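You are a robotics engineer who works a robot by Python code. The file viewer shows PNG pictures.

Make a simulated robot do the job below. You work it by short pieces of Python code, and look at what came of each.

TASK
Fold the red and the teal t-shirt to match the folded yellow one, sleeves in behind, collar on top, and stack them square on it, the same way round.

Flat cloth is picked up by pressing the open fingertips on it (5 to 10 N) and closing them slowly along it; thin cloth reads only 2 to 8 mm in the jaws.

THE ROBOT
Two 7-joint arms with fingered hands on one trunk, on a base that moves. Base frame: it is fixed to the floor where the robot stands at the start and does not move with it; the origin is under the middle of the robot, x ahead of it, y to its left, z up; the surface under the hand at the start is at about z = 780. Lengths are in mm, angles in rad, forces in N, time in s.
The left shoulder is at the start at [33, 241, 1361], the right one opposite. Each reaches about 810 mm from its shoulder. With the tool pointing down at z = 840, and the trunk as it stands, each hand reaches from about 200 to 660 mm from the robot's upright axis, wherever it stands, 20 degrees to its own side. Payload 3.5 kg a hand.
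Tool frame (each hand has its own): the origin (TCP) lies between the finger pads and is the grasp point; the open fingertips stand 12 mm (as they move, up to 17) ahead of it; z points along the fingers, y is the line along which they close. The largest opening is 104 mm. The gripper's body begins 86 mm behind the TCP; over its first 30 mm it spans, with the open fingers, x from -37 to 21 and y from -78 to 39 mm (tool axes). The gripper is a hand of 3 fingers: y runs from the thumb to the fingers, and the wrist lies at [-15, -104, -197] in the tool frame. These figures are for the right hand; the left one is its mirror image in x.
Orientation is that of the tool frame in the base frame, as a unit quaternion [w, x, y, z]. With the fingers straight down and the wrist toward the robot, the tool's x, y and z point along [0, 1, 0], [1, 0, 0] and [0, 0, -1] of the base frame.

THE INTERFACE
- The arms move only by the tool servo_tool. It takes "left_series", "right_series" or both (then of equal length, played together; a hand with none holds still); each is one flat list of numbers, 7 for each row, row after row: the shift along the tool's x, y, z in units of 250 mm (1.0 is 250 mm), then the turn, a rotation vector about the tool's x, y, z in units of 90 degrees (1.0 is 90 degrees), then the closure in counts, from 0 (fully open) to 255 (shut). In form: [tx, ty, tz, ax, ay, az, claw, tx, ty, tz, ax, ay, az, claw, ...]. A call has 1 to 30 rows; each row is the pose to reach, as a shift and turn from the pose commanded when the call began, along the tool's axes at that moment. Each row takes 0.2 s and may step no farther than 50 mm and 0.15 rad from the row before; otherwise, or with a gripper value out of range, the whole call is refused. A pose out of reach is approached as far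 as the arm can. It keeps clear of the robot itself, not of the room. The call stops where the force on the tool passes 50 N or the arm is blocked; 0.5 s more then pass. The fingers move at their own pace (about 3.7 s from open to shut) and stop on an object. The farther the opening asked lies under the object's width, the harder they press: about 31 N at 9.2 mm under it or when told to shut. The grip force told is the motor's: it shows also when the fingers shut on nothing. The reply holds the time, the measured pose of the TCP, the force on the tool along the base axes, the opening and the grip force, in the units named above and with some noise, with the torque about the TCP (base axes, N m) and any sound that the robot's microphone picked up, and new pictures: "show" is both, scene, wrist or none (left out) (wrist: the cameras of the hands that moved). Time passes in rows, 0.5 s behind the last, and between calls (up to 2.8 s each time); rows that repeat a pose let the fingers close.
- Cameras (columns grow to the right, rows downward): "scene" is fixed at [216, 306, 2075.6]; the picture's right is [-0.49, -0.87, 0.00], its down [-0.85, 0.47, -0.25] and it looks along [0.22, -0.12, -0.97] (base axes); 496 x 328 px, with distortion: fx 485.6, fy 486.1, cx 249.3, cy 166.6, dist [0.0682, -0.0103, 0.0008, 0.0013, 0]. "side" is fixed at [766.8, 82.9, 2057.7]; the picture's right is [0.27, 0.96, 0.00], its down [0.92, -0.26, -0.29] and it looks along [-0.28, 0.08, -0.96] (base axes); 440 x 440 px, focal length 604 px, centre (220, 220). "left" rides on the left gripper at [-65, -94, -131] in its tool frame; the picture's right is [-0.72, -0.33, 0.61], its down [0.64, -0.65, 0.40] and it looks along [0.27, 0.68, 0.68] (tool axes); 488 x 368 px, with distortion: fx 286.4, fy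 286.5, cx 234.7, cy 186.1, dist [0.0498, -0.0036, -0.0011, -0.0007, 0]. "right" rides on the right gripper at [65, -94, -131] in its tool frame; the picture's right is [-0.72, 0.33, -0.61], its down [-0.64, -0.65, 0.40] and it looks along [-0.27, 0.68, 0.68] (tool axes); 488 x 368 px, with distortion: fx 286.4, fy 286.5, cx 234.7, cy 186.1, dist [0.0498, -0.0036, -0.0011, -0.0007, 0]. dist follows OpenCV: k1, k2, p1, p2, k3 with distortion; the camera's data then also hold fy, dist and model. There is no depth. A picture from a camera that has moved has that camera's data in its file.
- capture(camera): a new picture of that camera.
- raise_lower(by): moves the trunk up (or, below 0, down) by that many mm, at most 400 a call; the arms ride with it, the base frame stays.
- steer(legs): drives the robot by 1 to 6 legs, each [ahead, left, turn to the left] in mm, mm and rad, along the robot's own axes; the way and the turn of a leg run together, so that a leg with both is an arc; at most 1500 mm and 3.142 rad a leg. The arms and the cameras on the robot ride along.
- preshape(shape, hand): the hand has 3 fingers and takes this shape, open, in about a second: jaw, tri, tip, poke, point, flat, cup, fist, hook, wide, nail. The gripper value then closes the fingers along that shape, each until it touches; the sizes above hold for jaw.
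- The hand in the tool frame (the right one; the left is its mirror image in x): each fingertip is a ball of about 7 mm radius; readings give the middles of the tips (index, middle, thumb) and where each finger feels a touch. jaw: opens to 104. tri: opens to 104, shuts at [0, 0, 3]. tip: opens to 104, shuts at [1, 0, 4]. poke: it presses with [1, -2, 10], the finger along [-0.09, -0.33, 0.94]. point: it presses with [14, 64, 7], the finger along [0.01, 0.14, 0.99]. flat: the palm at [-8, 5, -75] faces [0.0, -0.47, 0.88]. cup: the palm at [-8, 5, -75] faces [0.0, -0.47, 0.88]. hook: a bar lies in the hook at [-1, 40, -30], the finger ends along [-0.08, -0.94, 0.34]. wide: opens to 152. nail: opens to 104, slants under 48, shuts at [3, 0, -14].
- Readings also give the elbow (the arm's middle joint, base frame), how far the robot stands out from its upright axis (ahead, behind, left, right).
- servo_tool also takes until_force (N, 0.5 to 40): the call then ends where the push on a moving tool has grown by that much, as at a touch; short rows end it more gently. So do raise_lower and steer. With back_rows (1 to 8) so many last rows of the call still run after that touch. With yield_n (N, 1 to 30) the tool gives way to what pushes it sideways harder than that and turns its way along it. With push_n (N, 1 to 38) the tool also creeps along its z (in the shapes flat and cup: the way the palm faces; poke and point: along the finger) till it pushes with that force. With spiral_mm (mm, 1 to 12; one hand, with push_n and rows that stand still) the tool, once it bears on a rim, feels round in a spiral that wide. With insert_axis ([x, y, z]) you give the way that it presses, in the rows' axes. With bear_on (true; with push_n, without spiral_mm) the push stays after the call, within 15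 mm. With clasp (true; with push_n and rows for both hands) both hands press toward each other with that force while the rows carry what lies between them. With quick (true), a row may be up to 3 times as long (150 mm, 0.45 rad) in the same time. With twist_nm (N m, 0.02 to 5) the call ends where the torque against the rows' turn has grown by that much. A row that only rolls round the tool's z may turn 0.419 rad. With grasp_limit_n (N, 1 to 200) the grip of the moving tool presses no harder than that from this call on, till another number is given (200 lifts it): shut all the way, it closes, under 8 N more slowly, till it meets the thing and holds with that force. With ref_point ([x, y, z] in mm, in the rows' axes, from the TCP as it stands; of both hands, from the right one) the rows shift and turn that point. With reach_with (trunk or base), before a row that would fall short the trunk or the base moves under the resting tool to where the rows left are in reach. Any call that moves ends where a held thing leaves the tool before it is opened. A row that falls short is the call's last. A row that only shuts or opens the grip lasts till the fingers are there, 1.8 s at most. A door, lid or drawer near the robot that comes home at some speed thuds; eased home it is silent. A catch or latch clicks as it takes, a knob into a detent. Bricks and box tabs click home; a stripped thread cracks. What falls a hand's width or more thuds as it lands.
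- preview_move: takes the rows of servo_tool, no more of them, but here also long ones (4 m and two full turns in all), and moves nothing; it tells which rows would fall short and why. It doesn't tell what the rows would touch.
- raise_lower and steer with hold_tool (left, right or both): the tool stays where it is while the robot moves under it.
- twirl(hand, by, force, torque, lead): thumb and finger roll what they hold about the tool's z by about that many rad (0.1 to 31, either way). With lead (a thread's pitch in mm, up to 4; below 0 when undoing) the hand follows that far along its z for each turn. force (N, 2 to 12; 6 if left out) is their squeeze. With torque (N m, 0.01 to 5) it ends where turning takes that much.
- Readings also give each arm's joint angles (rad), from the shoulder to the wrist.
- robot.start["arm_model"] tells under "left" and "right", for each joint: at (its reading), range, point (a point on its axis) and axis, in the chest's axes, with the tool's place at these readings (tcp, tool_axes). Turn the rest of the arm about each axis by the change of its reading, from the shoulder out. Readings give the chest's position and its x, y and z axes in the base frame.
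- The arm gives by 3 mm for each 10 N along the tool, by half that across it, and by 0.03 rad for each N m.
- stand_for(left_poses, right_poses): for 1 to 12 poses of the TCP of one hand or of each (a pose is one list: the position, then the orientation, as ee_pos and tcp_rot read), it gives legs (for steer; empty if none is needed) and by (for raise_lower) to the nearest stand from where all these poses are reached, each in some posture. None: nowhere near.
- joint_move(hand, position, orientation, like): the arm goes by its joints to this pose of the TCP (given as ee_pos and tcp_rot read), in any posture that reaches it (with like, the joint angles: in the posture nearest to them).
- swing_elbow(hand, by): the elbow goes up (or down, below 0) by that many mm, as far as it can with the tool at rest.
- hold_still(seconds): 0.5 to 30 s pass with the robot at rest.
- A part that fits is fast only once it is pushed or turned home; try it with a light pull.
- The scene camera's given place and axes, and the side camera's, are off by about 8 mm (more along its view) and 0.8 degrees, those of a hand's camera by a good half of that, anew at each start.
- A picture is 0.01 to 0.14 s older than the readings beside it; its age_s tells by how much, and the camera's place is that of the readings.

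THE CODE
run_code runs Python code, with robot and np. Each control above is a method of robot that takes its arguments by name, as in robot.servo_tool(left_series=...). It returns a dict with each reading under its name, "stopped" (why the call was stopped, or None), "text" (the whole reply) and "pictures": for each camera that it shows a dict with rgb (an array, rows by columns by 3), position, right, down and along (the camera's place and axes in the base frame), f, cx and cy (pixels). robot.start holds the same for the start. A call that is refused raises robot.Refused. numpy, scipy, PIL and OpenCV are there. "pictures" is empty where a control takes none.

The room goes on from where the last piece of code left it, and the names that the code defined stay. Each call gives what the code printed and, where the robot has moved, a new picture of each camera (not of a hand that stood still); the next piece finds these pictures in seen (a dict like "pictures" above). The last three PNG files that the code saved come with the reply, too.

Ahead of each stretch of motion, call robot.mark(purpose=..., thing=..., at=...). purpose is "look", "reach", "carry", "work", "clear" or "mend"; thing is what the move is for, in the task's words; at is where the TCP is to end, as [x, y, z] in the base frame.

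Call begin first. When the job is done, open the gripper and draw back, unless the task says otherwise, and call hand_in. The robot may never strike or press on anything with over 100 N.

Request:
begin()

```text
The code runs in /workdir/runs/start0.
t: 0.0
left_ee_pos: [374.0, 168.0, 1095.4]
left_tcp_rot: [0.0, 0.707, 0.707, 0.0]
left_wrist_force: [0.0, 0.0, 0.0]
left_ft_torque: [0.0, 0.0, 0.0]
left_width: 103.7
left_grasp_force: 0.0
left_shape: jaw
left_fingertips: [[-6.1, 58.4, 3.0], [10.5, 58.6, 4.6], [0.0, -58.8, 2.4]]
left_joint angles: [0.478, 0.567, -0.635, 2.447, 0.326, -1.908, 0.888]
left_elbow: [167.0, 388.0, 1132.0]
right_ee_pos: [542.7, -173.6, 1051.8]
right_tcp_rot: [0.0, 0.707, 0.707, 0.0]
right_wrist_force: [0.0, 0.0, 0.0]
right_ft_torque: [0.0, 0.0, 0.0]
right_width: 103.7
right_grasp_force: 0.1
right_shape: jaw
right_fingertips: [[6.1, 58.2, 2.1], [-11.2, 59.1, 4.2], [-0.1, -59.1, 2.3]]
right_joint angles: [0.761, 0.471, -0.731, 1.714, 0.403, -1.457, 0.717]
right_elbow: [233.0, -360.0, 1167.0]
trunk travel left (down, up): [-456.0, 298.0]
robot x, y, heading: [-4.9, 1.4, 0.003]
stands out: [620.0, 240.0, 460.0, 440.0]
chest position: [13.3, -0.0, 1361.5]
chest axes: [[0.9993, 0.0, -0.0369], [0.0, 1.0, 0.0], [0.0369, 0.0, 0.9993]]
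at 0 s; pictures: scene, right, left, side
```

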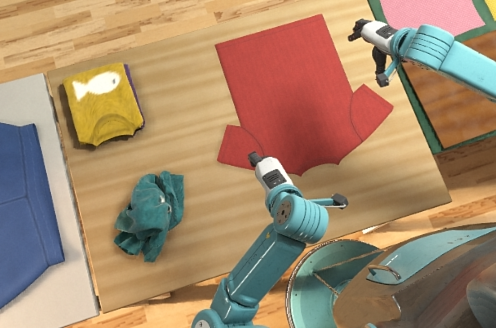

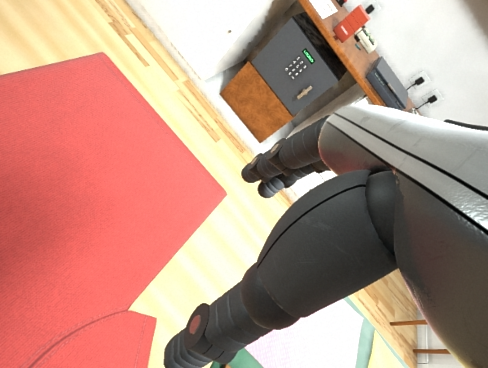

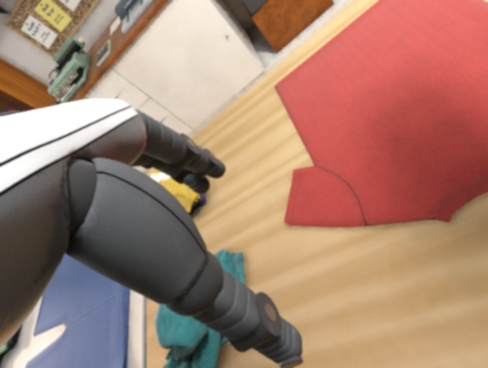

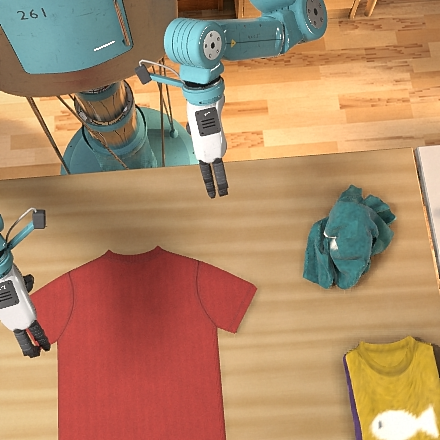

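```python
import cv2, os
from PIL import Image
print(robot.start.keys())
for k,p in robot.start['pictures'].items():
    print(k,{a:(b if a!='rgb' else b.shape) for a,b in p.items()})
print(robot.start['arm_model'])
print(robot.start['text'])
def save(name,img,s=1):
    if s!=1: img=cv2.resize(img,None,fx=s,fy=s,interpolation=cv2.INTER_CUBIC)
    Image.fromarray(img).save(name)
P=robot.start['pictures']
save('scene0.png',P['scene']['rgb'],3)
save('side0.png',P['side']['rgb'],3)
print(os.listdir('.'))
```

```text
dict_keys(['stopped', 'text', 't', 'left_ee_pos', 'left_tcp_rot', 'left_wrist_force', 'left_ft_torque', 'left_width', 'left_grasp_force', 'left_shape', 'left_fingertips', 'left_joint angles', 'left_elbow', 'right_ee_pos', 'right_tcp_rot', 'right_wrist_force', 'right_ft_torque', 'right_width', 'right_grasp_force', 'right_shape', 'right_fingertips', 'right_joint angles', 'right_elbow', 'trunk travel left (down, up)', 'robot x, y, heading', 'stands out', 'chest position', 'chest axes', 'pictures', 'arm_model'])
scene {'position': array([ 216. ,  306. , 2075.6]), 'right': array([-0.4856, -0.8742,  0.    ]), 'down': array([-0.8463,  0.4701, -0.2506]), 'along': array([ 0.2191, -0.1217, -0.9681]), 'f': 485.6, 'cx': 249.3, 'cy': 166.6, 'fy': 486.1, 'dist': array([ 0.0682, -0.0103,  0.0008,  0.0013,  0.    ]), 'model': 'radial', 'age_s': 0.076, 'rgb': (328, 496, 3)}
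right {'position': array([ 448.9, -108.8, 1183. ]), 'right': array([ 0.3262, -0.7188,  0.614 ]), 'down': array([-0.653 , -0.6409, -0.4034]), 'along': array([ 0.6835, -0.2695, -0.6784]), 'f': 286.4, 'cx': 234.7, 'cy': 186.1, 'fy': 286.5, 'dist': array([ 0.0498, -0.0036, -0.0011, -0.0007,  0.    ]), 'model': 'radial', 'age_s': 0.042, 'rgb': (368, 488, 3)}
left {'position': array([ 279.8,  102.5, 1226.3]), 'right': array([-0.3259, -0.7195, -0.6133]), 'down': array([-0.6525,  0.6406, -0.4048]), 'along': array([ 0.6842,  0.2683, -0.6783]), 'f': 286.4, 'cx': 234.7, 'cy': 186.1, 'fy': 286.5, 'dist': array([ 0.0498, -0.0036, -0.0011, -0.0007,  0.    ]), 'model': 'radial', 'age_s': 0.031, 'rgb': (368, 488, 3)}
side {'position': array([ 766.8,   82.9, 2057.7]), 'right': array([0.2691, 0.9631, 0.    ]), 'down': array([ 0.9211, -0.2574, -0.2921]), 'along': array([-0.2813,  0.0786, -0.9564]), 'f': 604.4, 'cx': 220.0, 'cy': 220.0, 'age_s': 0.079, 'rgb': (440, 440, 3)}
{'left': {'at': [0.47839, 0.56706, -0.6346, 2.44678, 0.32638, -1.90747, 0.8889], 'range': [[-1.15192, 2.96706], [-0.40143, 2.56563], [-2.56563, 2.56563], [0.03491, 2.51327], [-2.86234, 2.86234], [-2.00713, 2.00713], [-3.00197, 3.00197]], 'point': [[20.0, 173.5, 0.0], [20.0, 240.5, 0.0], [55.1, 289.1, -67.8], [161.8, 388.2, -223.3], [210.6, 321.7, -178.9], [258.5, 183.0, -59.3], [293.2, 183.0, -102.0]], 'axis': [[0.0, -1.0, 0.0], [0.8878, 0.0, 0.4603], [-0.3883, -0.5372, 0.7488], [-0.3273, -0.6792, -0.6569], [-0.2533, 0.7328, -0.6315], [-0.6018, -0.6305, -0.4902], [-0.6312, -0.0005, 0.7756]], 'slides': [False, False, False, False, False, False, False], 'tcp': [370.3, 168.0, -252.5], 'tool_axes': [[-0.0005, 1.0, 0.0002], [0.9993, 0.0005, 0.0373], [0.0373, 0.0002, -0.9993]]}, 'right': {'at': [0.76079, 0.47089, -0.73112, 1.71461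, 0.4023, -1.45665, 0.71803], 'range': [[-1.15192, 2.96706], [-0.40143, 2.56563], [-2.56563, 2.56563], [0.03491, 2.51327], [-2.86234, 2.86234], [-2.00713, 2.00713], [-3.00197, 3.00197]], 'point': [[20.0, -173.5, 0.0], [20.0, -240.5, 0.0], [75.6, -281.6, -58.4], [226.8, -360.3, -186.2], [305.5, -312.5, -169.2], [428.9, -188.7, -96.7], [463.6, -188.7, -139.3]], 'axis': [[0.0, -1.0, 0.0], [-0.7243, 0.0, -0.6894], [0.6144, -0.4537, -0.6455], [0.2507, -0.6635, 0.7049], [0.6523, 0.6539, 0.3834], [0.5108, -0.7529, 0.415], [0.6306, 0.0001, -0.7761]], 'slides': [False, False, False, False, False, False, False], 'tcp': [540.5, -173.6, -289.9], 'tool_axes': [[-0.0003, 1.0, -0.0001], [0.9993, 0.0003, 0.0366], [0.0366, -0.0001, -0.9993]]}}
t: 0.0
left_ee_pos: [374.0, 168.0, 1095.4]
left_tcp_rot: [0.0, 0.707, 0.707, 0.0]
left_wrist_force: [0.0, 0.0, 0.0]
left_ft_torque: [0.0, 0.0, 0.0]
left_width: 103.7
left_grasp_force: 0.0
left_shape: jaw
left_fingertips: [[-6.1, 58.4, 3.0], [10.5, 58.6, 4.6], [0.0, -58.8, 2.4]]
left_joint angles: [0.478, 0.567, -0.635, 2.447, 0.326, -1.908, 0.888]
left_elbow: [167.0, 388.0, 1132.0]
right_ee_pos: [542.7, -173.6, 1051.8]
right_tcp_rot: [0.0, 0.707, 0.707, 0.0]
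right_wrist_force: [0.0, 0.0, 0.0]
right_ft_torque: [0.0, 0.0, 0.0]
right_width: 103.7
right_grasp_force: 0.1
right_shape: jaw
right_fingertips: [[6.1, 58.2, 2.1], [-11.2, 59.1, 4.2], [-0.1, -59.1, 2.3]]
right_joint angles: [0.761, 0.471, -0.731, 1.714, 0.403, -1.457, 0.717]
right_elbow: [233.0, -360.0, 1167.0]
trunk travel left (down, up): [-456.0, 298.0]
robot x, y, heading: [-4.9, 1.4, 0.003]
stands out: [620.0, 240.0, 460.0, 440.0]
chest position: [13.3, -0.0, 1361.5]
chest axes: [[0.9993, 0.0, -0.0369], [0.0, 1.0, 0.0], [0.0369, 0.0, 0.9993]]
['now.json', '.link', '.new', '.mark', 'side0.png', '.shown', 'scene0.png', 'printed.txt', 'pics']
at 0 s; pictures: scene0.png, side0.png
```

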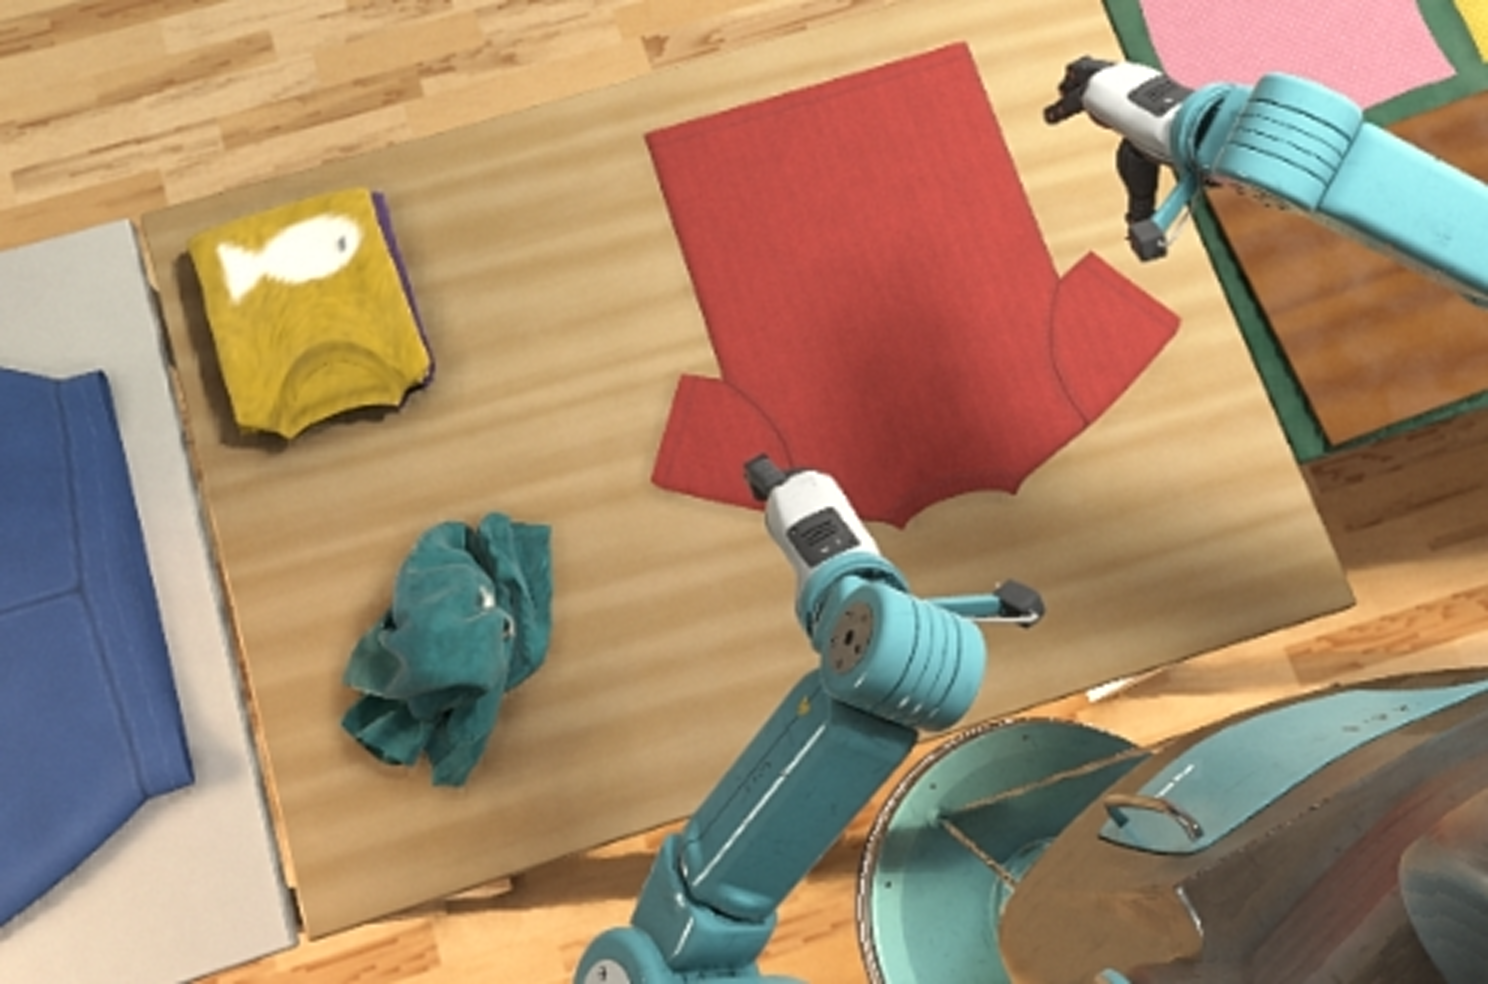

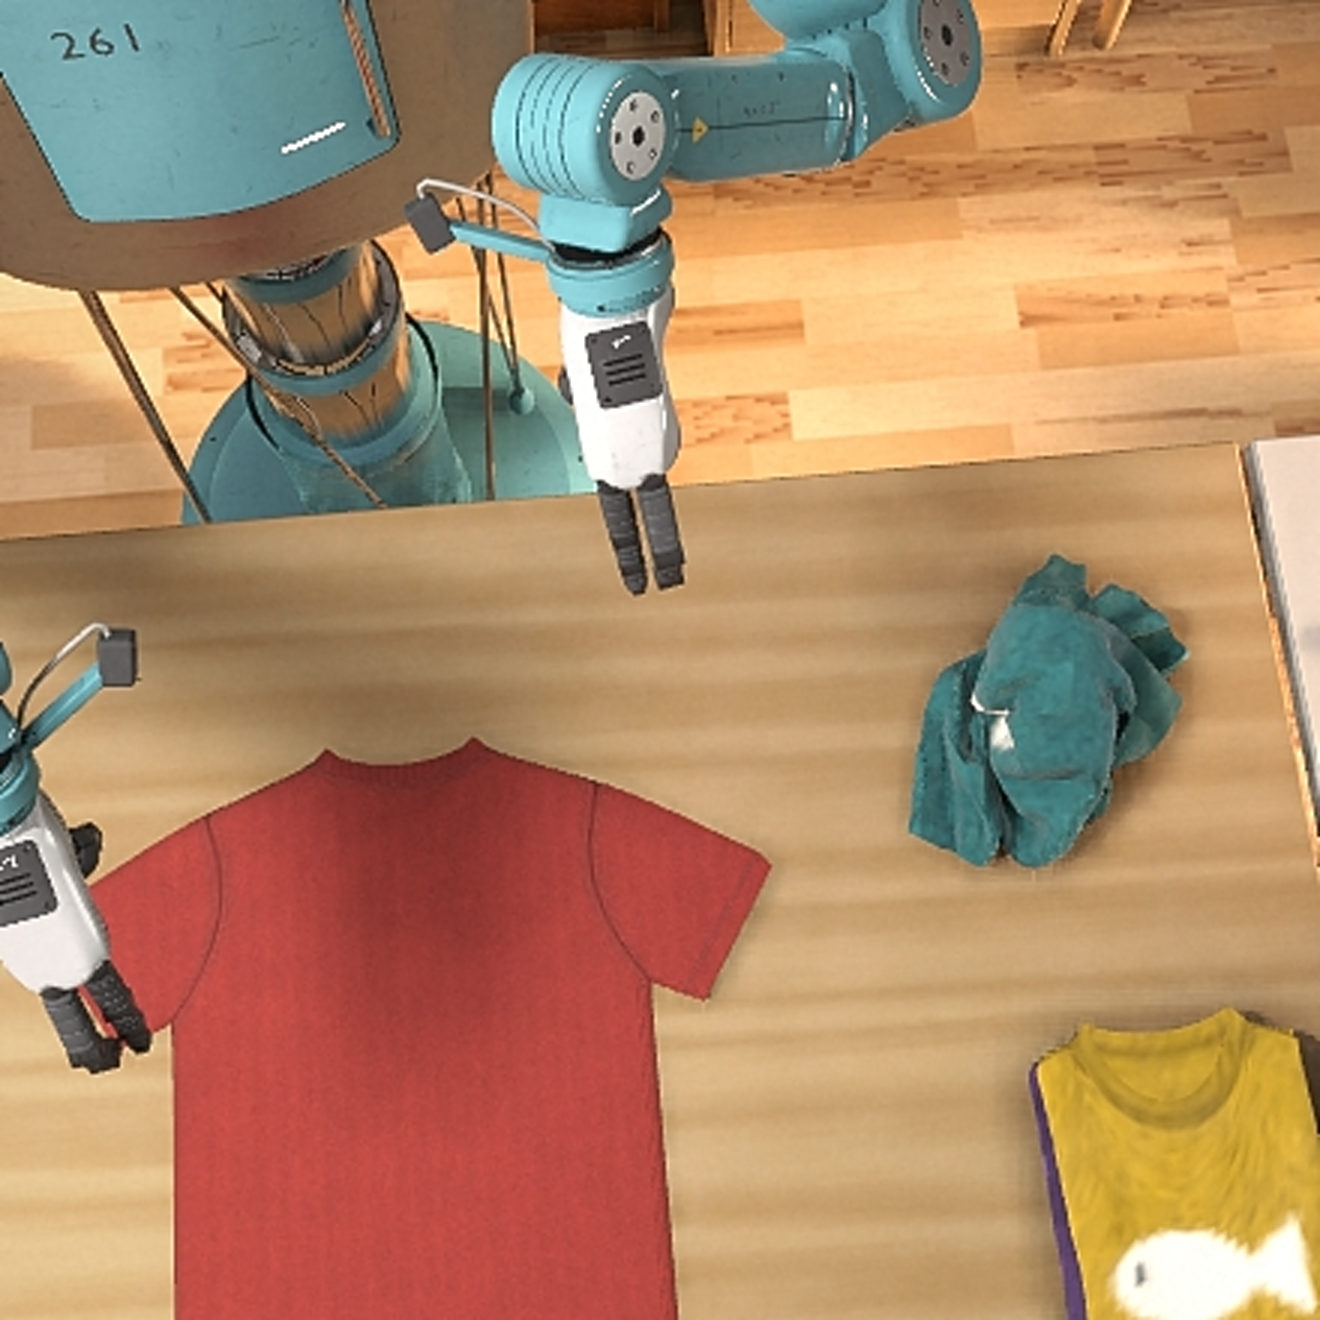

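```python
def proj(p,X):
    X=np.asarray(X,float); d=X-p['position']
    z=d@p['along']; x=d@p['right']/z; y=d@p['down']/z
    if 'dist' in p:
        k1,k2,p1,p2,k3=p['dist']; r2=x*x+y*y
        r2c=np.minimum(r2,3)
        f=1+k1*r2c+k2*r2c**2+k3*r2c**3
        x,y=x*f+2*p1*x*y+p2*(r2+2*x*x), y*f+p1*(r2+2*y*y)+2*p2*x*y
    u=p['f']*x+p['cx']; v=p.get('fy',p['f'])*y+p['cy']
    u=np.where(z>0,u,-1e4)
    return np.stack([u,v],-1)
def ray(p,u,v):
    K=np.array([[p['f'],0,p['cx']],[0,p.get('fy',p['f']),p['cy']],[0,0,1]])
    x,y=cv2.undistortPoints(np.array([[[u,v]]],float),K,np.array(p.get('dist',np.zeros(5)),float))[0,0]
    d=p['along']+x*p['right']+y*p['down']; return d/np.linalg.norm(d)
def unproj(p,u,v,z=780):
    d=ray(p,u,v); return p['position']+d*(z-p['position'][2])/d[2]
def tri(obs):
    A=np.zeros((3,3));b=np.zeros(3)
    for p,u,v in obs:
        d=ray(p,u,v);M=np.eye(3)-np.outer(d,d);A+=M;b+=M@p['position']
    X=np.linalg.solve(A,b)
    return X,[np.round(proj(p,X)-[u,v],1) for p,u,v in obs]
def top(p,x0=150,x1=1050,y0=-400,y1=900,z=780,s=1.0,grid=100,pts=None):
    # x up, y left
    H=int((x1-x0)*s);W=int((y1-y0)*s)
    xs=x1-(np.arange(H)+.5)/s; ys=y1-(np.arange(W)+.5)/s
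    X=np.stack([*np.meshgrid(xs,ys,indexing='ij'),np.full((H,W),z)],-1)
    uv=proj(p,X).astype(np.float32)
    im=cv2.remap(p['rgb'],uv[...,0],uv[...,1],cv2.INTER_CUBIC)
    if grid:
        ov=im.copy()
        for x in range(int(np.ceil(x0/grid))*grid,x1+1,grid):
            r=int((x1-x)*s); cv2.line(ov,(0,r),(W,r),(255,255,255),1)
        for y in range(int(np.ceil(y0/grid))*grid,y1+1,grid):
            c=int((y1-y)*s); cv2.line(ov,(c,0),(c,H),(255,255,255),1)
        im=cv2.addWeighted(ov,.3,im,.7,0)
        for x in range(int(np.ceil(x0/grid))*grid,x1+1,grid):
            cv2.putText(im,str(x),(2,int((x1-x)*s)-2),0,.45,(0,0,255),1)
        for y in range(int(np.ceil(y0/grid))*grid,y1+1,grid):
            cv2.putText(im,str(y),(int((y1-y)*s)+2,12),0,.45,(0,0,255),1)
    for q in (pts if pts is not None else []):
        cv2.circle(im,(int((y1-q[1])*s),int((x1-q[0])*s)),4,(0,255,0),1)
    return im
save('t_scene.png',top(P['scene']))
save('t_side.png',top(P['side']))
```

```text
at 0 s; pictures: t_scene.png, t_side.png
```

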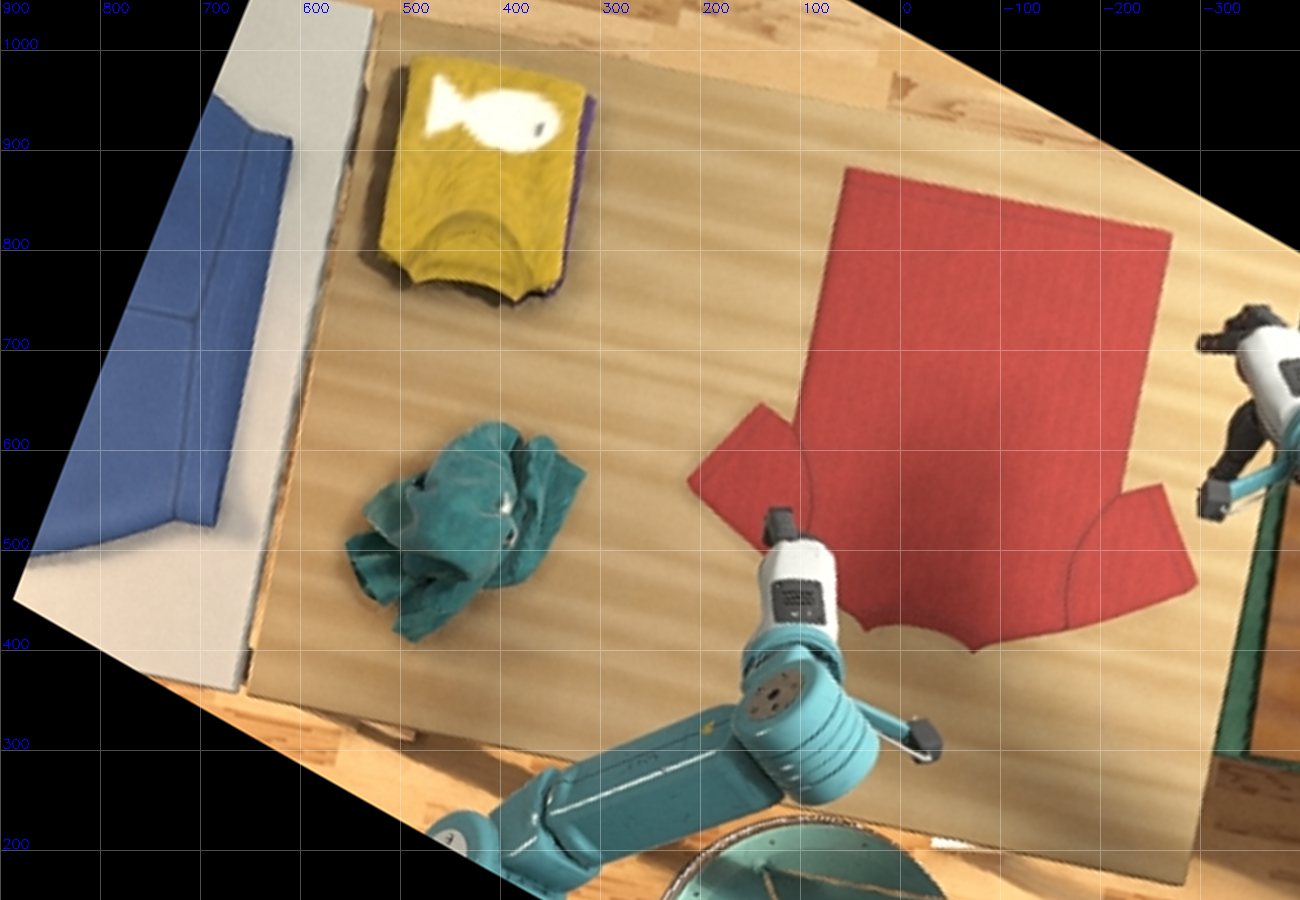

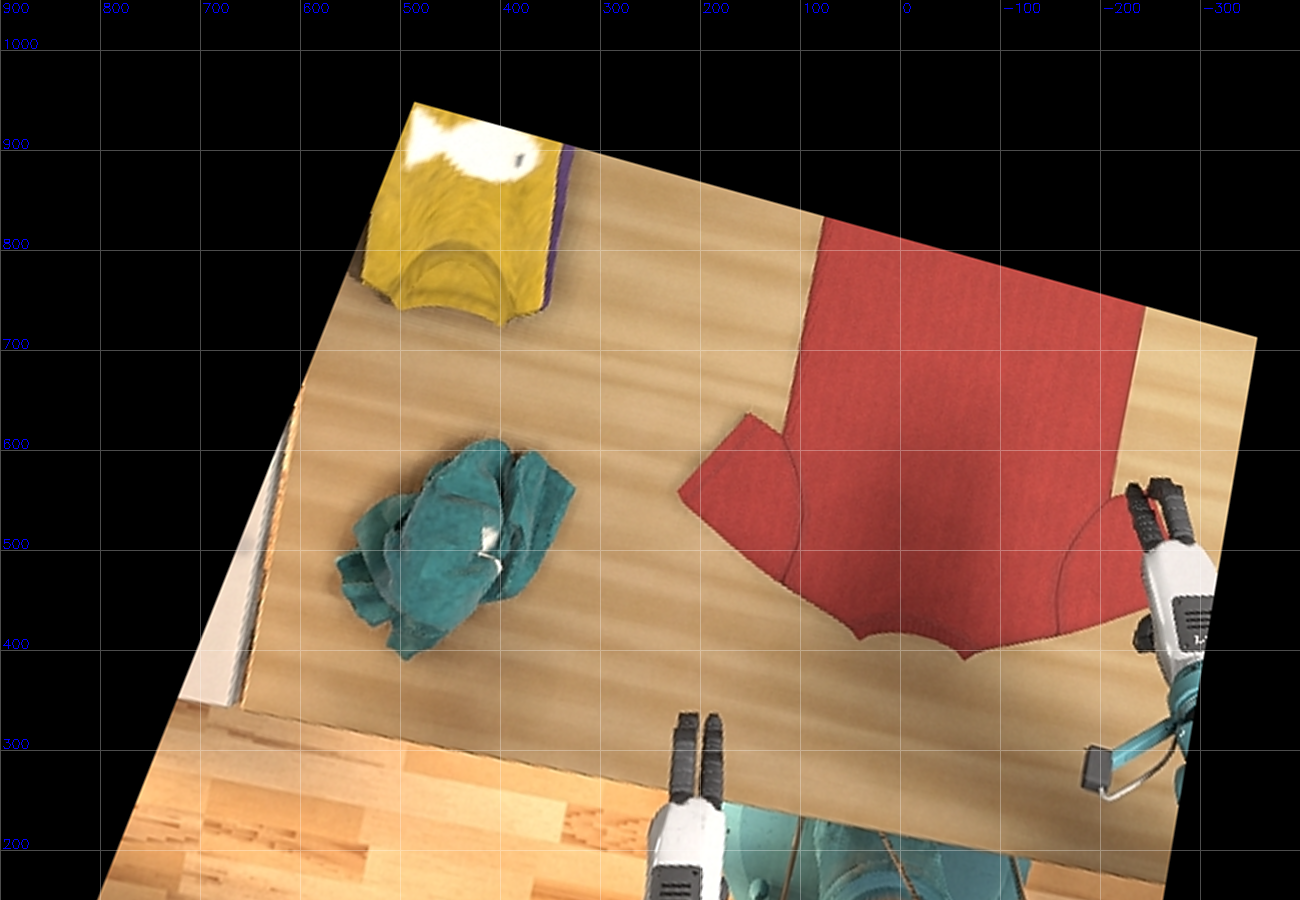

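```python
import time
save('t_l.png',top(P['left']))
save('t_r.png',top(P['right']))
save('lr.png',np.hstack([P['left']['rgb'],P['right']['rgb']]),2)
```

```text
at 0 s; pictures: t_l.png, t_r.png, lr.png
```

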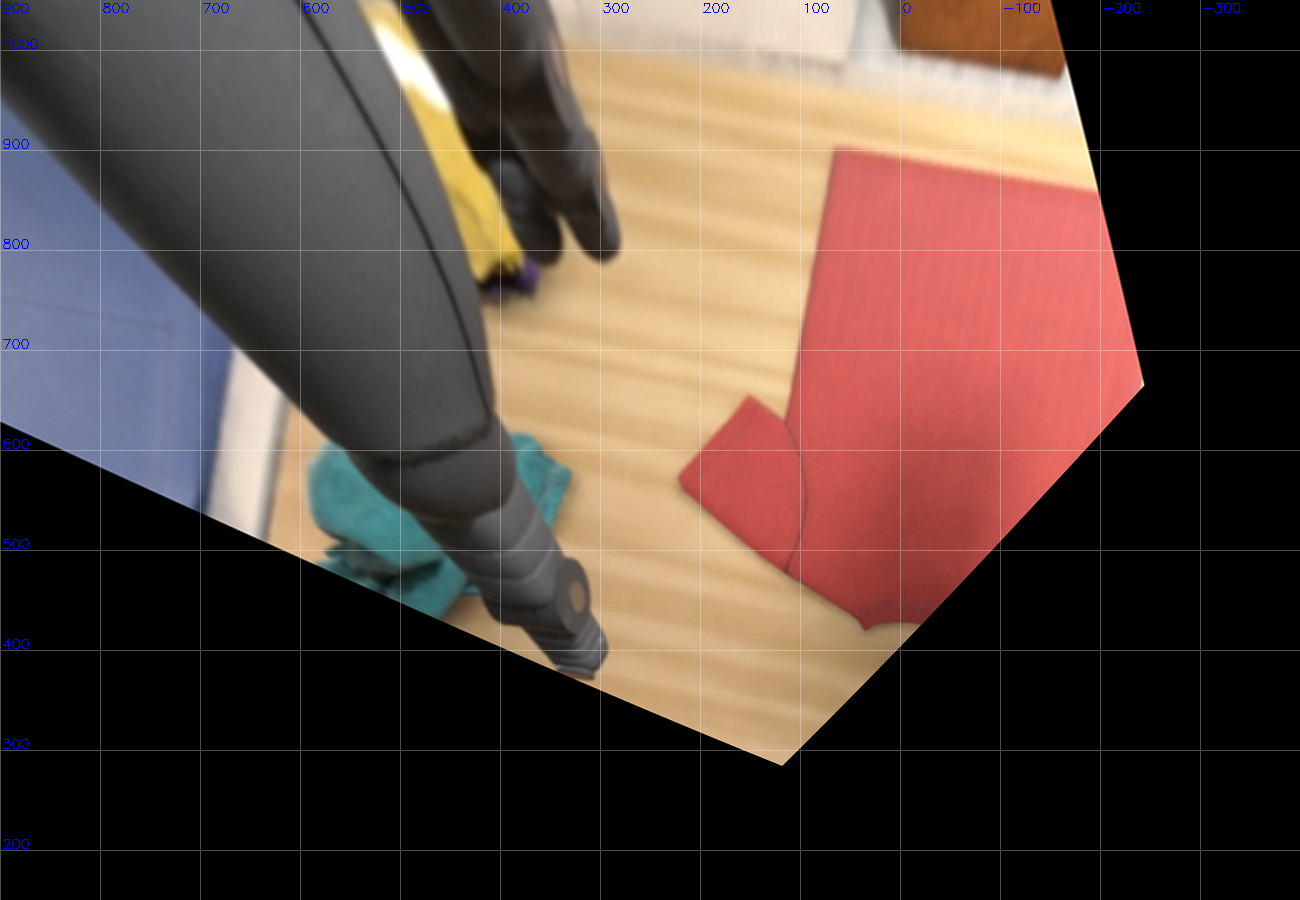

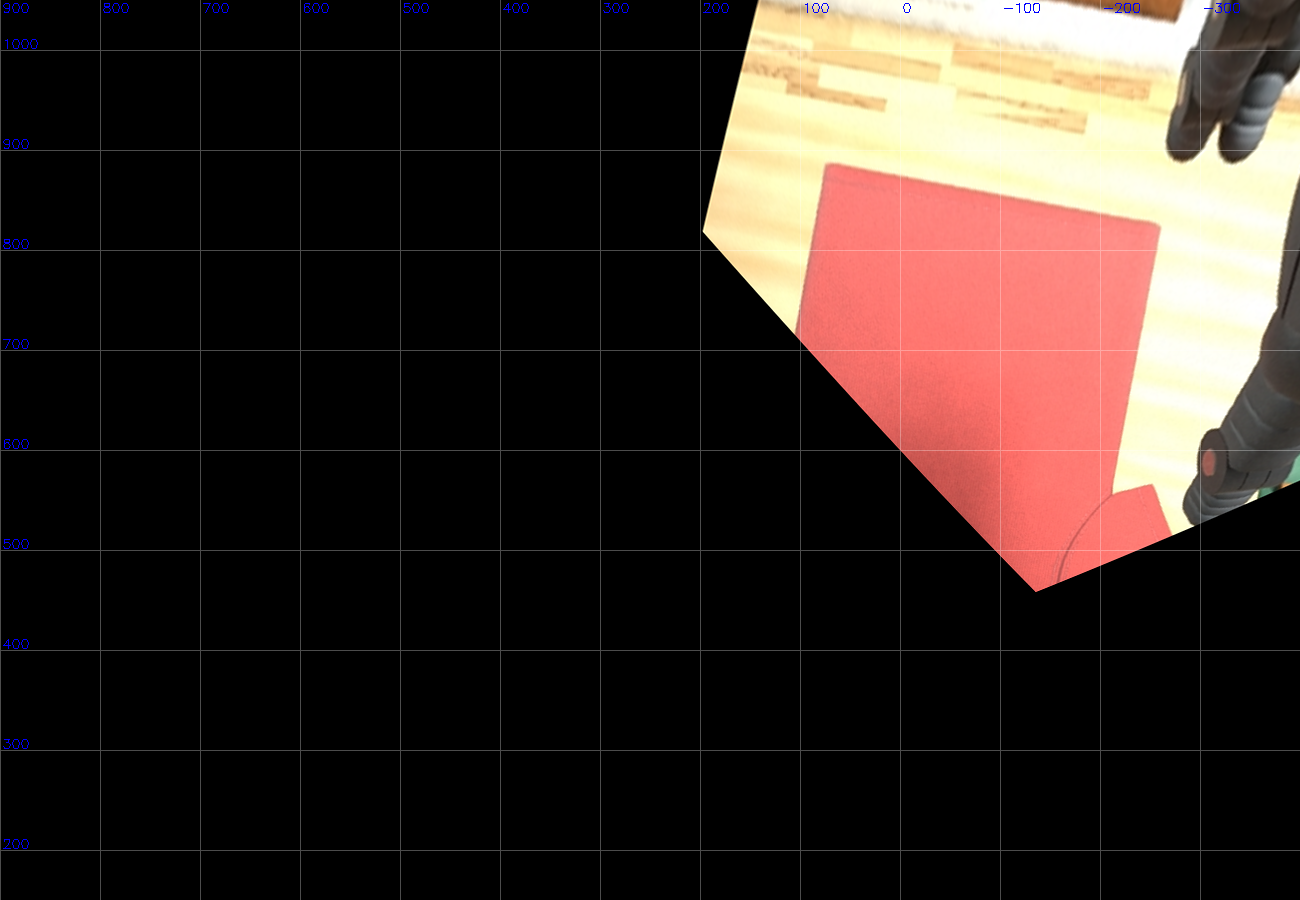

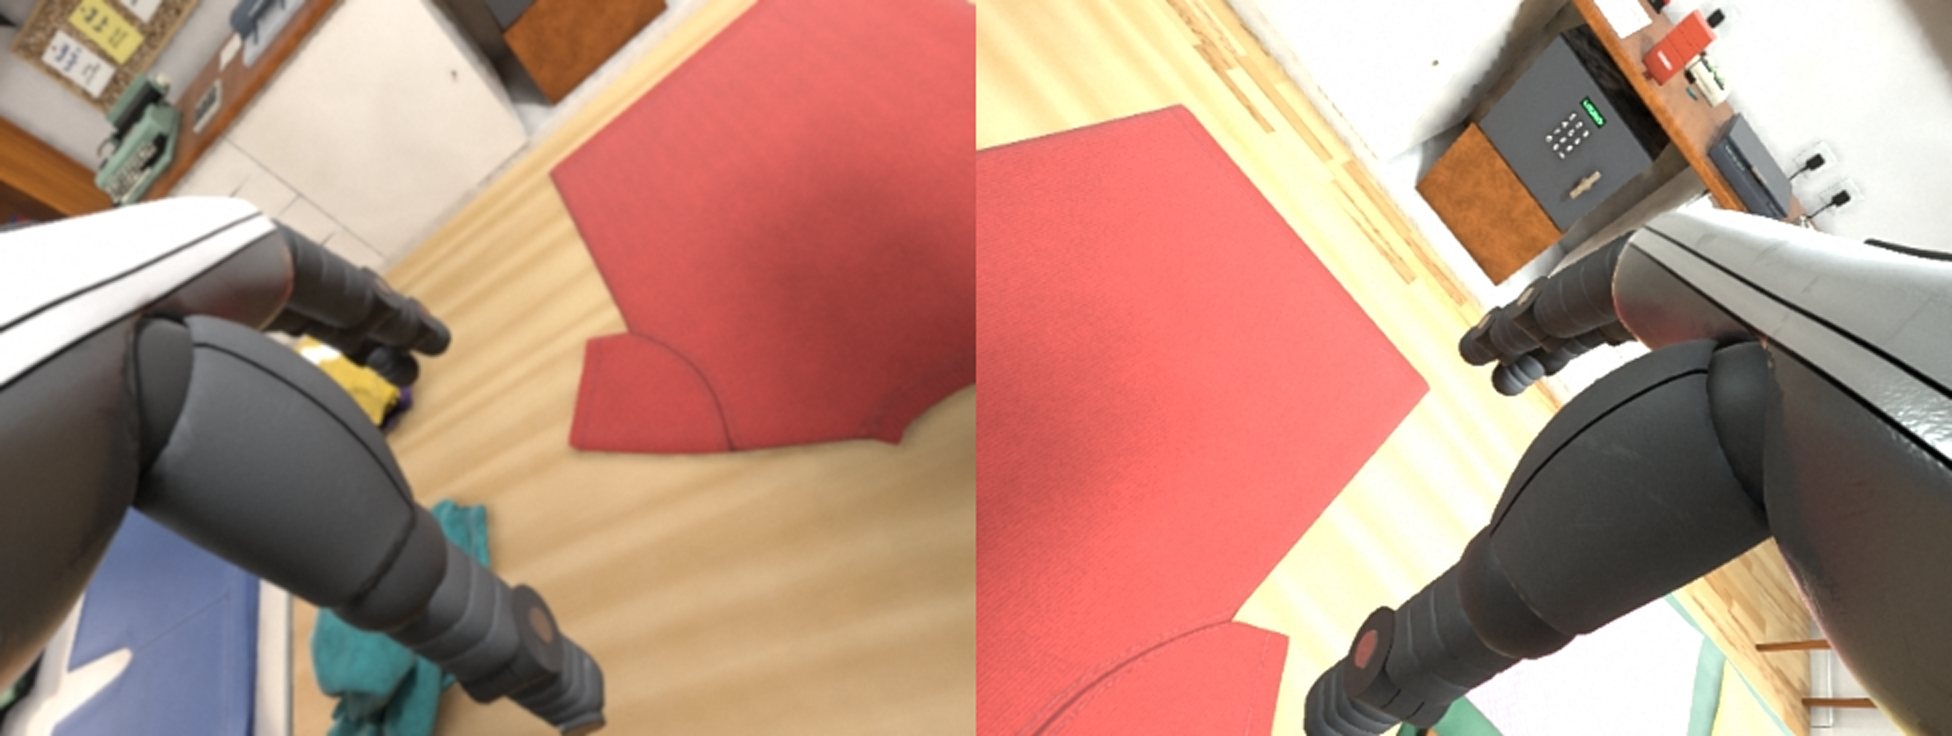

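```python
from scipy.spatial.transform import Rotation as Rot
from scipy.optimize import least_squares
def q2R(q): return Rot.from_quat([q[1],q[2],q[3],q[0]]).as_matrix()
def R2q(R):
    q=Rot.from_matrix(R).as_quat(); return [q[3],q[0],q[1],q[2]]
def px(U,V,s): return ((U+.5)/s-.5,(V+.5)/s-.5)
O={'scene':dict(hemL=(645,133),hemR=(967,41),apL=(721,378),slLl=(680,374),slLu=(652,482),cL=(903,529),cR=(1016,494),shR=(1088,425),slRu=(1181,321),slRl=(1092,252),apR=(1059,278),tNL=(308,939),tNR=(1354,604),tFL=(141,215)),
'side':dict(cR=(326,749),cL=(474,737),shL=(599,783),slLu=(772,862),slLl=(708,999),apL=(651,982),apR=(172,1021),shR=(208,815),tNL=(1238,443)),
'left':dict(hemL=(550,175),apL=(629,332),slLl=(587,338),slLu=(570,446),shL=(733,451),cL=(899,444)),
'right':dict(hemL=(206,104),hemR=(453,387),apR=(257,621),slRl=(312,636))}
SC=dict(scene=3,side=3,left=2,right=2)
S0=robot.start
def tips(r,h):
    return np.array(r[h+'_ee_pos'])+np.array(r[h+'_fingertips'])@q2R(r[h+'_tcp_rot']).T
ims=[]
for c in ['scene','side','left','right']:
    im=cv2.resize(P[c]['rgb'],None,fx=6,fy=6,interpolation=cv2.INTER_CUBIC)
    for h in ['left','right']:
        if c in('left','right') and c!=h: continue
        uv=proj(P[c],tips(S0,h)); 
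        for u,v in uv: cv2.circle(im,(int((u+.5)*6),int((v+.5)*6)),3,(0,255,0),-1)
        m=((uv[:2].mean(0)+.5)*6).astype(int)
        pad=cv2.copyMakeBorder(im,200,200,200,200,cv2.BORDER_CONSTANT)
        ims.append(pad[m[1]:m[1]+400,m[0]:m[0]+400]); print(c,h,uv.round(1),m-200)
save('tips.png',np.vstack([np.hstack(ims[:3]),np.hstack(ims[3:])]))
```

```text
scene left [[259.3 164.5]
 [252.3 168.3]
 [284.9 214.5]] [1337  801]
scene right [[347.2  41. ]
 [353.2  37.8]
 [376.8  80.7]] [1904   39]
side left [[211.8 192.6]
 [221.3 190.5]
 [197.4 130.7]] [1102  952]
side right [[ 45.7 345.7]
 [ 35.8 349.2]
 [ 29.1 278.9]] [  47 1887]
left left [[220.7 176.2]
 [206.4 191.2]
 [285.4 346.1]] [1084  905]
right right [[248.2 175.4]
 [262.9 190.7]
 [181.7 346.7]] [1336  901]
at 0 s; pictures: tips.png
```

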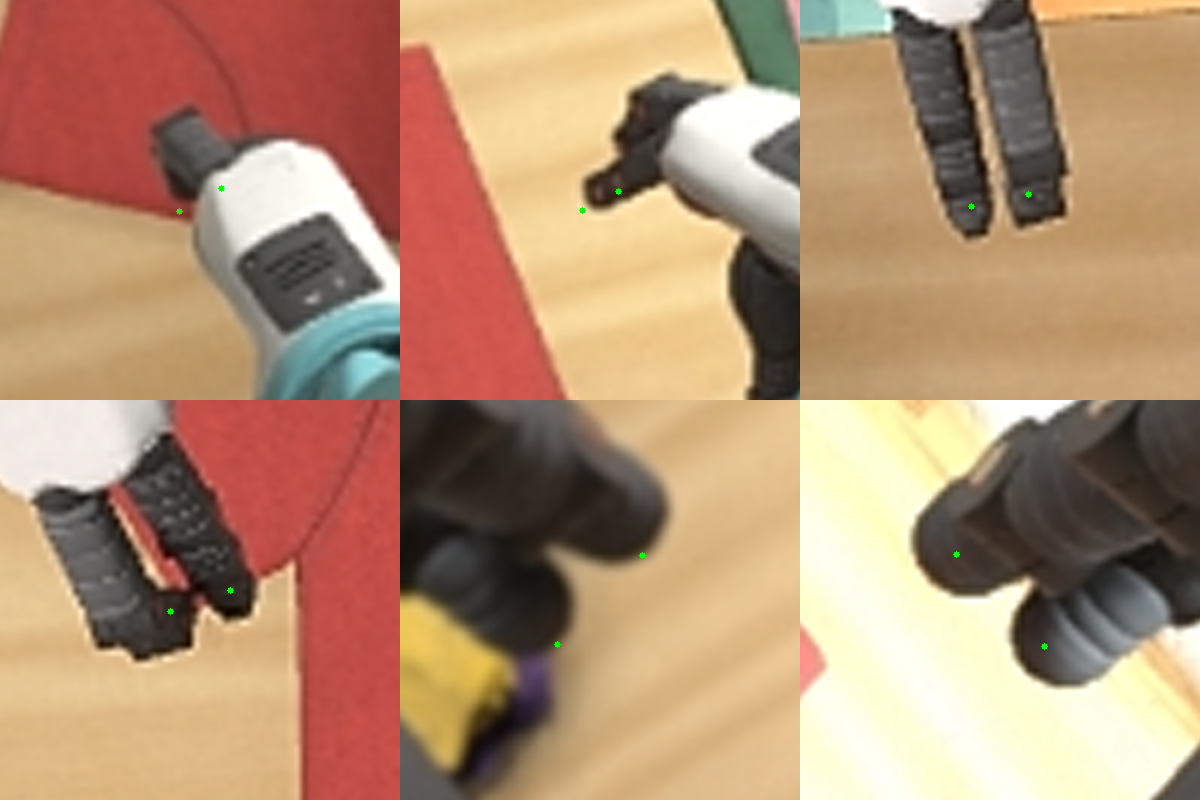

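```python
CAMS=['scene','side','left','right']
tl,tr=tips(S0,'left'),tips(S0,'right')
KN=[('scene',P['scene'],tr[0],px(2106,229,6),1.0),('side',P['side'],tl[0],px(1274,1170,6),1),('side',P['side'],tl[1],px(1335,1160,6),1),('side',P['side'],tr[0],px(279,2085,6),1),
('left',P['left'],tl[0],px(1299,1017,6),2),('left',P['left'],tl[1],px(1204,1107,6),2),('right',P['right'],tr[0],px(1504,1044,6),2),('right',P['right'],tr[1],px(1598,1136,6),2)]
OB=[(c,P[c],n,px(*uv,SC[c]),0.5) for c in O for n,uv in O[c].items()]
def corr(p,d):
    q=dict(p); A=np.array([p['right'],p['down'],p['along']]).T
    q['position']=p['position']+A@d[:3]
    B=A@Rot.from_rotvec(d[3:]).as_matrix()
    q['right'],q['down'],q['along']=B.T
    return q
def BA(zt=None,verbose=True):
    names=sorted({o[2] for o in OB})
    x0=[np.zeros(24),[780.]]
    for n in names:
        o=[o for o in OB if o[2]==n][0]; x0.append(unproj(o[1],*o[3])[:2])
    x0=np.concatenate(x0)
    def res(x):
        D={c:x[6*i:6*i+6] for i,c in enumerate(CAMS)}; z=x[24]; r=[]
        for c in CAMS:
            k=1 if c in('scene','side') else .55
            r+=list(D[c][:3]/(np.array([5,5,9])*k))+list(D[c][3:]/(.009*k))
        r.append((z-780)/6 if zt is None else (z-zt)/.5)
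        for c,p,n,uv,s in OB:
            i=names.index(n); X=[x[25+2*i],x[26+2*i],z+(0 if n[0]=='t' else 2)]
            r+=list((proj(corr(p,D[c]),X)-uv)/s)
        for c,p,X,uv,s in KN: r+=list((proj(corr(p,D[c]),X)-uv)/s)
        return np.array(r)
    s=least_squares(res,x0,x_scale='jac'); x=s.x
    D={c:x[6*i:6*i+6] for i,c in enumerate(CAMS)}
    pts={n:x[25+2*i:27+2*i] for i,n in enumerate(names)}
    if verbose:
        print('cost',s.cost,'z',x[24]); print(np.round(s.fun,1))
        for c in CAMS: print(c,D[c][:3].round(1),np.degrees(D[c][3:]).round(2))
        for n in names: print(n,pts[n].round(1))
    return D,pts,x[24]
D,PT,ZT=BA()
def C(pics,c): return corr(pics[c],D[c])
d=PT['tNL']-PT['tNR']; print('table ang',np.degrees(np.arctan2(d[0],d[1])),np.linalg.norm(d), np.linalg.norm(PT['tFL']-PT['tNL']))
d=PT['hemL']-PT['hemR']; print('hem',np.degrees(np.arctan2(d[0],d[1])),np.linalg.norm(d))
d=PT['apL']-PT['apR']; print('ap',np.degrees(np.arctan2(d[0],d[1])),np.linalg.norm(d))
d=(PT['hemL']+PT['hemR']-PT['cL']-PT['cR'])/2; print('len',np.degrees(np.arctan2(d[1],d[0])),np.linalg.norm(d))
# yellow collar points by stereo
for a,b in [((290,437),(1229,1008)),((399,407),(1084,1025)),((347,243),(1140,1274))]:
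    print(tri([(C(P,'scene'),*px(*a,3)),(C(P,'side'),*px(*b,3))]))
save('y.png',np.hstack([top(C(P,c),700,1050,270,600,z=810,s=2.5,grid=50) for c in('scene','side')]))
```

```text
cost 18.289586307221448 z 788.8044055554533
[ 0.1  0.2  0.3 -0.8 -0.2 -1.8  0.5 -0.5 -0.1  0.  -0.4 -0.1  1.   1.8
  0.5 -0.3  0.2  1.  -0.5  0.3  0.1 -0.6 -0.8 -0.2  1.5 -0.6  0.2 -1.2
 -0.3  1.2  0.3 -0.5 -0.4 -0.   0.   0.6 -0.3 -0.1  0.1  0.2  0.1  0.
 -0.  -0.9  0.2  1.6  0.1 -0.2 -0.3  0.   0.  -0.  -0.  -0.1  0.1  0.1
  0.  -0.7 -0.2 -0.4  0.6 -0.3  1.2  0.7 -0.6 -0.1 -0.3  0.1  0.2 -0.1
 -0.3  0.3 -1.1 -0.6 -0.9  0.9  1.6 -0.1  0.5 -0.5  0.  -0.1  0.2 -0.5
  0.   0.1  0.8 -0.3 -0.8  0.3  0.3 -0.3  0.4  0.7 -0.3 -0.  -0.7  0.6
 -0.1  0.2 -0.1  1.   0.1  0.4 -0.  -0.1  0. ]
scene [0.7 1.1 2.3] [-0.39 -0.11 -0.91]
side [ 2.5 -2.7 -0.9] [ 0.   -0.22 -0.04]
left [2.6 4.9 2.7] [-0.09  0.04  0.29]
right [-1.3  0.7  0.4] [-0.17 -0.22 -0.05]
apL [612.8 117.4]
apR [ 550.1 -209.3]
cL [409.8  40.1]
cR [389.8 -65.2]
hemL [868.2  68.2]
hemR [ 807.7 -253.9]
shL [466.4 117.5]
shR [ 414.9 -156.6]
slLl [636.2 150.8]
slLu [555.5 220.8]
slRl [ 559.6 -246.8]
slRu [ 461.1 -284.5]
tFL [1014.2  525.9]
tNL [340.5 654.2]
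tNR [ 164.6 -275.8]
table ang 10.710240250818297 946.4950425589886 685.8231719734574
hem 10.638517552484121 327.7321587801238
ap 10.860244615935388 332.65929416720854
len -10.381384623359054 445.43121024725417
(array([737.92946387, 488.20847179, 816.23437769]), [array([ 0.1, -0. ]), array([0.1, 0. ])])
(array([721.97190956, 391.98984929, 806.82095214]), [array([-0., -0.]), array([-0.1,  0. ])])
(array([880.97324018, 367.77616201, 824.98632789]), [array([-0.8, -0. ]), array([-1.1, -0.1])])
at 0 s; pictures: y.png
```

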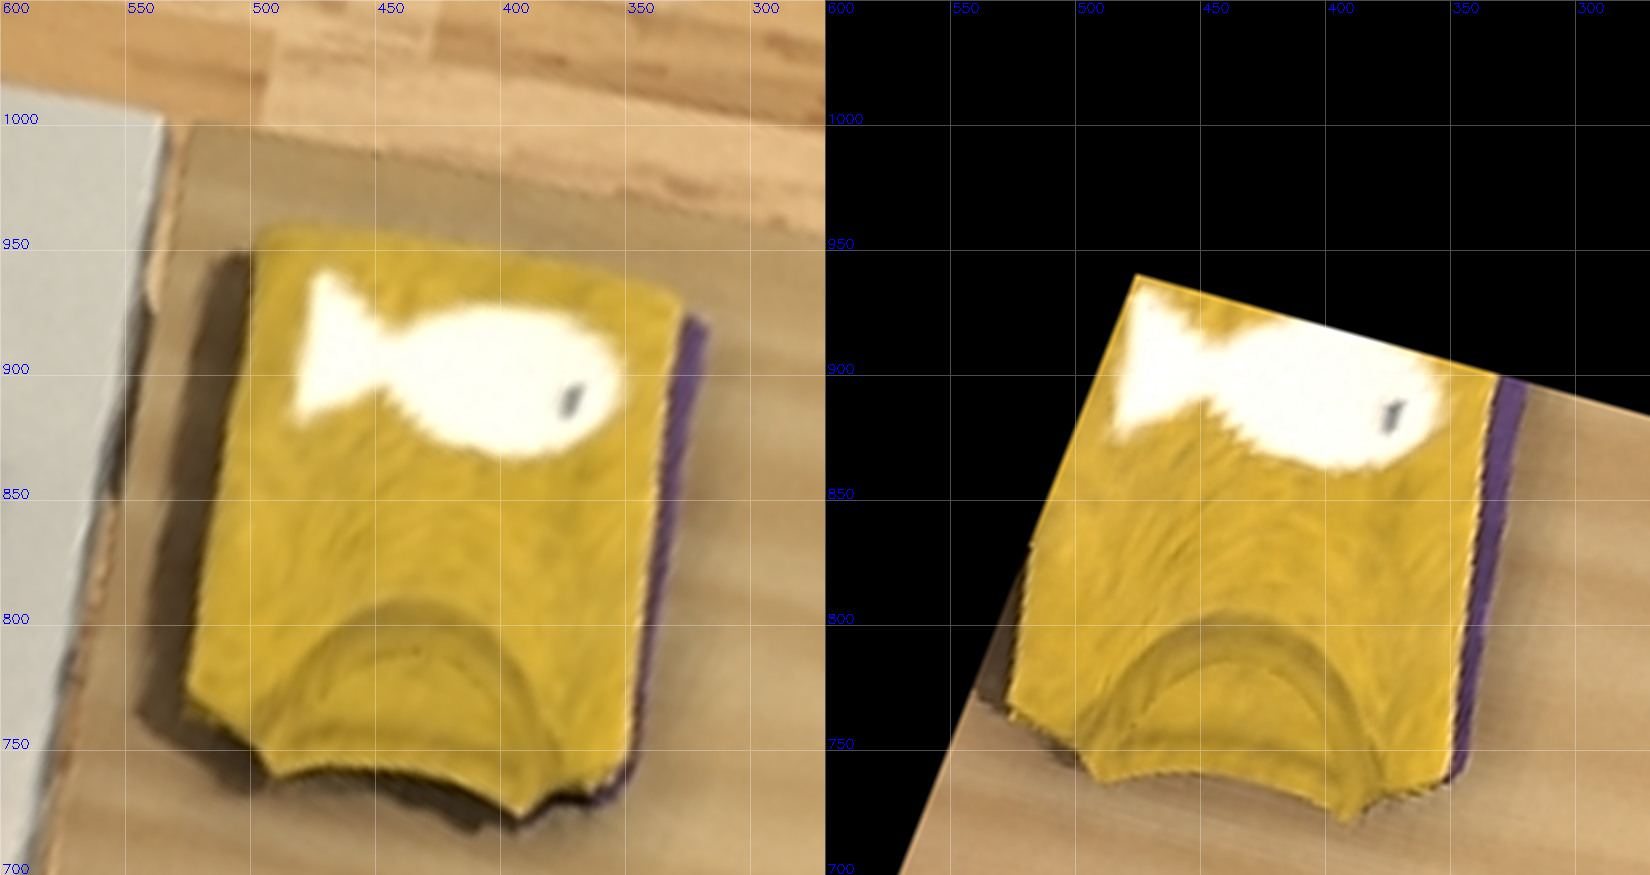

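```python
TA=np.radians(-10.7); U=np.array([np.cos(TA),np.sin(TA),0]); V=np.array([-np.sin(TA),np.cos(TA),0]); Z=np.array([0,0,1.])
T0=np.array([164.6,-275.8,0])
def W(u,v,z): return T0+u*U+v*V+z*Z
def TT(X):
    X=np.array(list(X)+[0]*(3-len(X)),float); return np.array([(X-T0)@U,(X-T0)@V,X[2]])
R0=np.array([[0,1,0],[1,0,0],[0,0,-1.]]).T
def ORI(yaw=0,pitch=0,roll=0):
    # yaw: direction of tool y (thumb->fingers) from the table's u axis, deg; pitch>0: fingers point toward tool +y; roll>0: fingers point toward tool +x
    return Rot.from_euler('z',TA+np.radians(yaw)).as_matrix()@R0@Rot.from_euler('x',-pitch,degrees=True).as_matrix()@Rot.from_euler('y',roll,degrees=True).as_matrix()
def pose(u,v,z,*a): return list(W(u,v,z))+R2q(ORI(*a))
for n in PT: print(n,TT(PT[n]).round(0))
print(TT([-4.9,1.4]))
def sf(l=None,r=None):
    kw={}
    if l: kw['left_poses']=l
    if r: kw['right_poses']=r
    a=robot.stand_for(**kw); print(a.get('text',a) if a else a); return a
sf(r=[pose(620,140,790,0)])
sf(r=[pose(620,140,790,0,20)])
sf(l=[pose(620,468,790,0),pose(620,300,790,0)])
sf(l=[pose(620,468,790,-60),pose(620,300,790,-60)])
sf(l=[pose(640,890,830,0,30)],r=[pose(640,740,830,0,30)])
sf(l=[pose(640,890,830,0,0)],r=[pose(640,740,830,0,0)])
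```

```text
apL [367. 470.   0.]
apR [366. 137.   0.]
cL [182. 356.   0.]
cR [182. 249.   0.]
hemL [627. 469.   0.]
hemR [628. 141.   0.]
shL [224. 442.   0.]
shR [224. 164.   0.]
slLl [384. 507.   0.]
slLu [292. 561.   0.]
slRl [383. 102.   0.]
slRu [293.  47.   0.]
tFL [686. 946.   0.]
tNL [  0. 946.   0.]
tNR [-0. -0.  0.]
[-218.0196548   240.90977589    0.        ]
legs: [[150.0, 150.0, 0.0], [0.0, 0.0, 0.262]]
by: -200.0
legs: []
by: -400.0
legs: [[75.0, 150.0, 0.0], [0.0, 0.0, -1.047]]
by: -300.0
legs: [[1050.0, -150.0, 0.0]]
by: 0.0
legs: [[1050.0, 225.0, 0.0], [0.0, 0.0, -0.262]]
by: -200.0
legs: [[1050.0, 225.0, 0.0], [0.0, 0.0, -0.262]]
by: -200.0
at 0 s; pictures: scene, side
```

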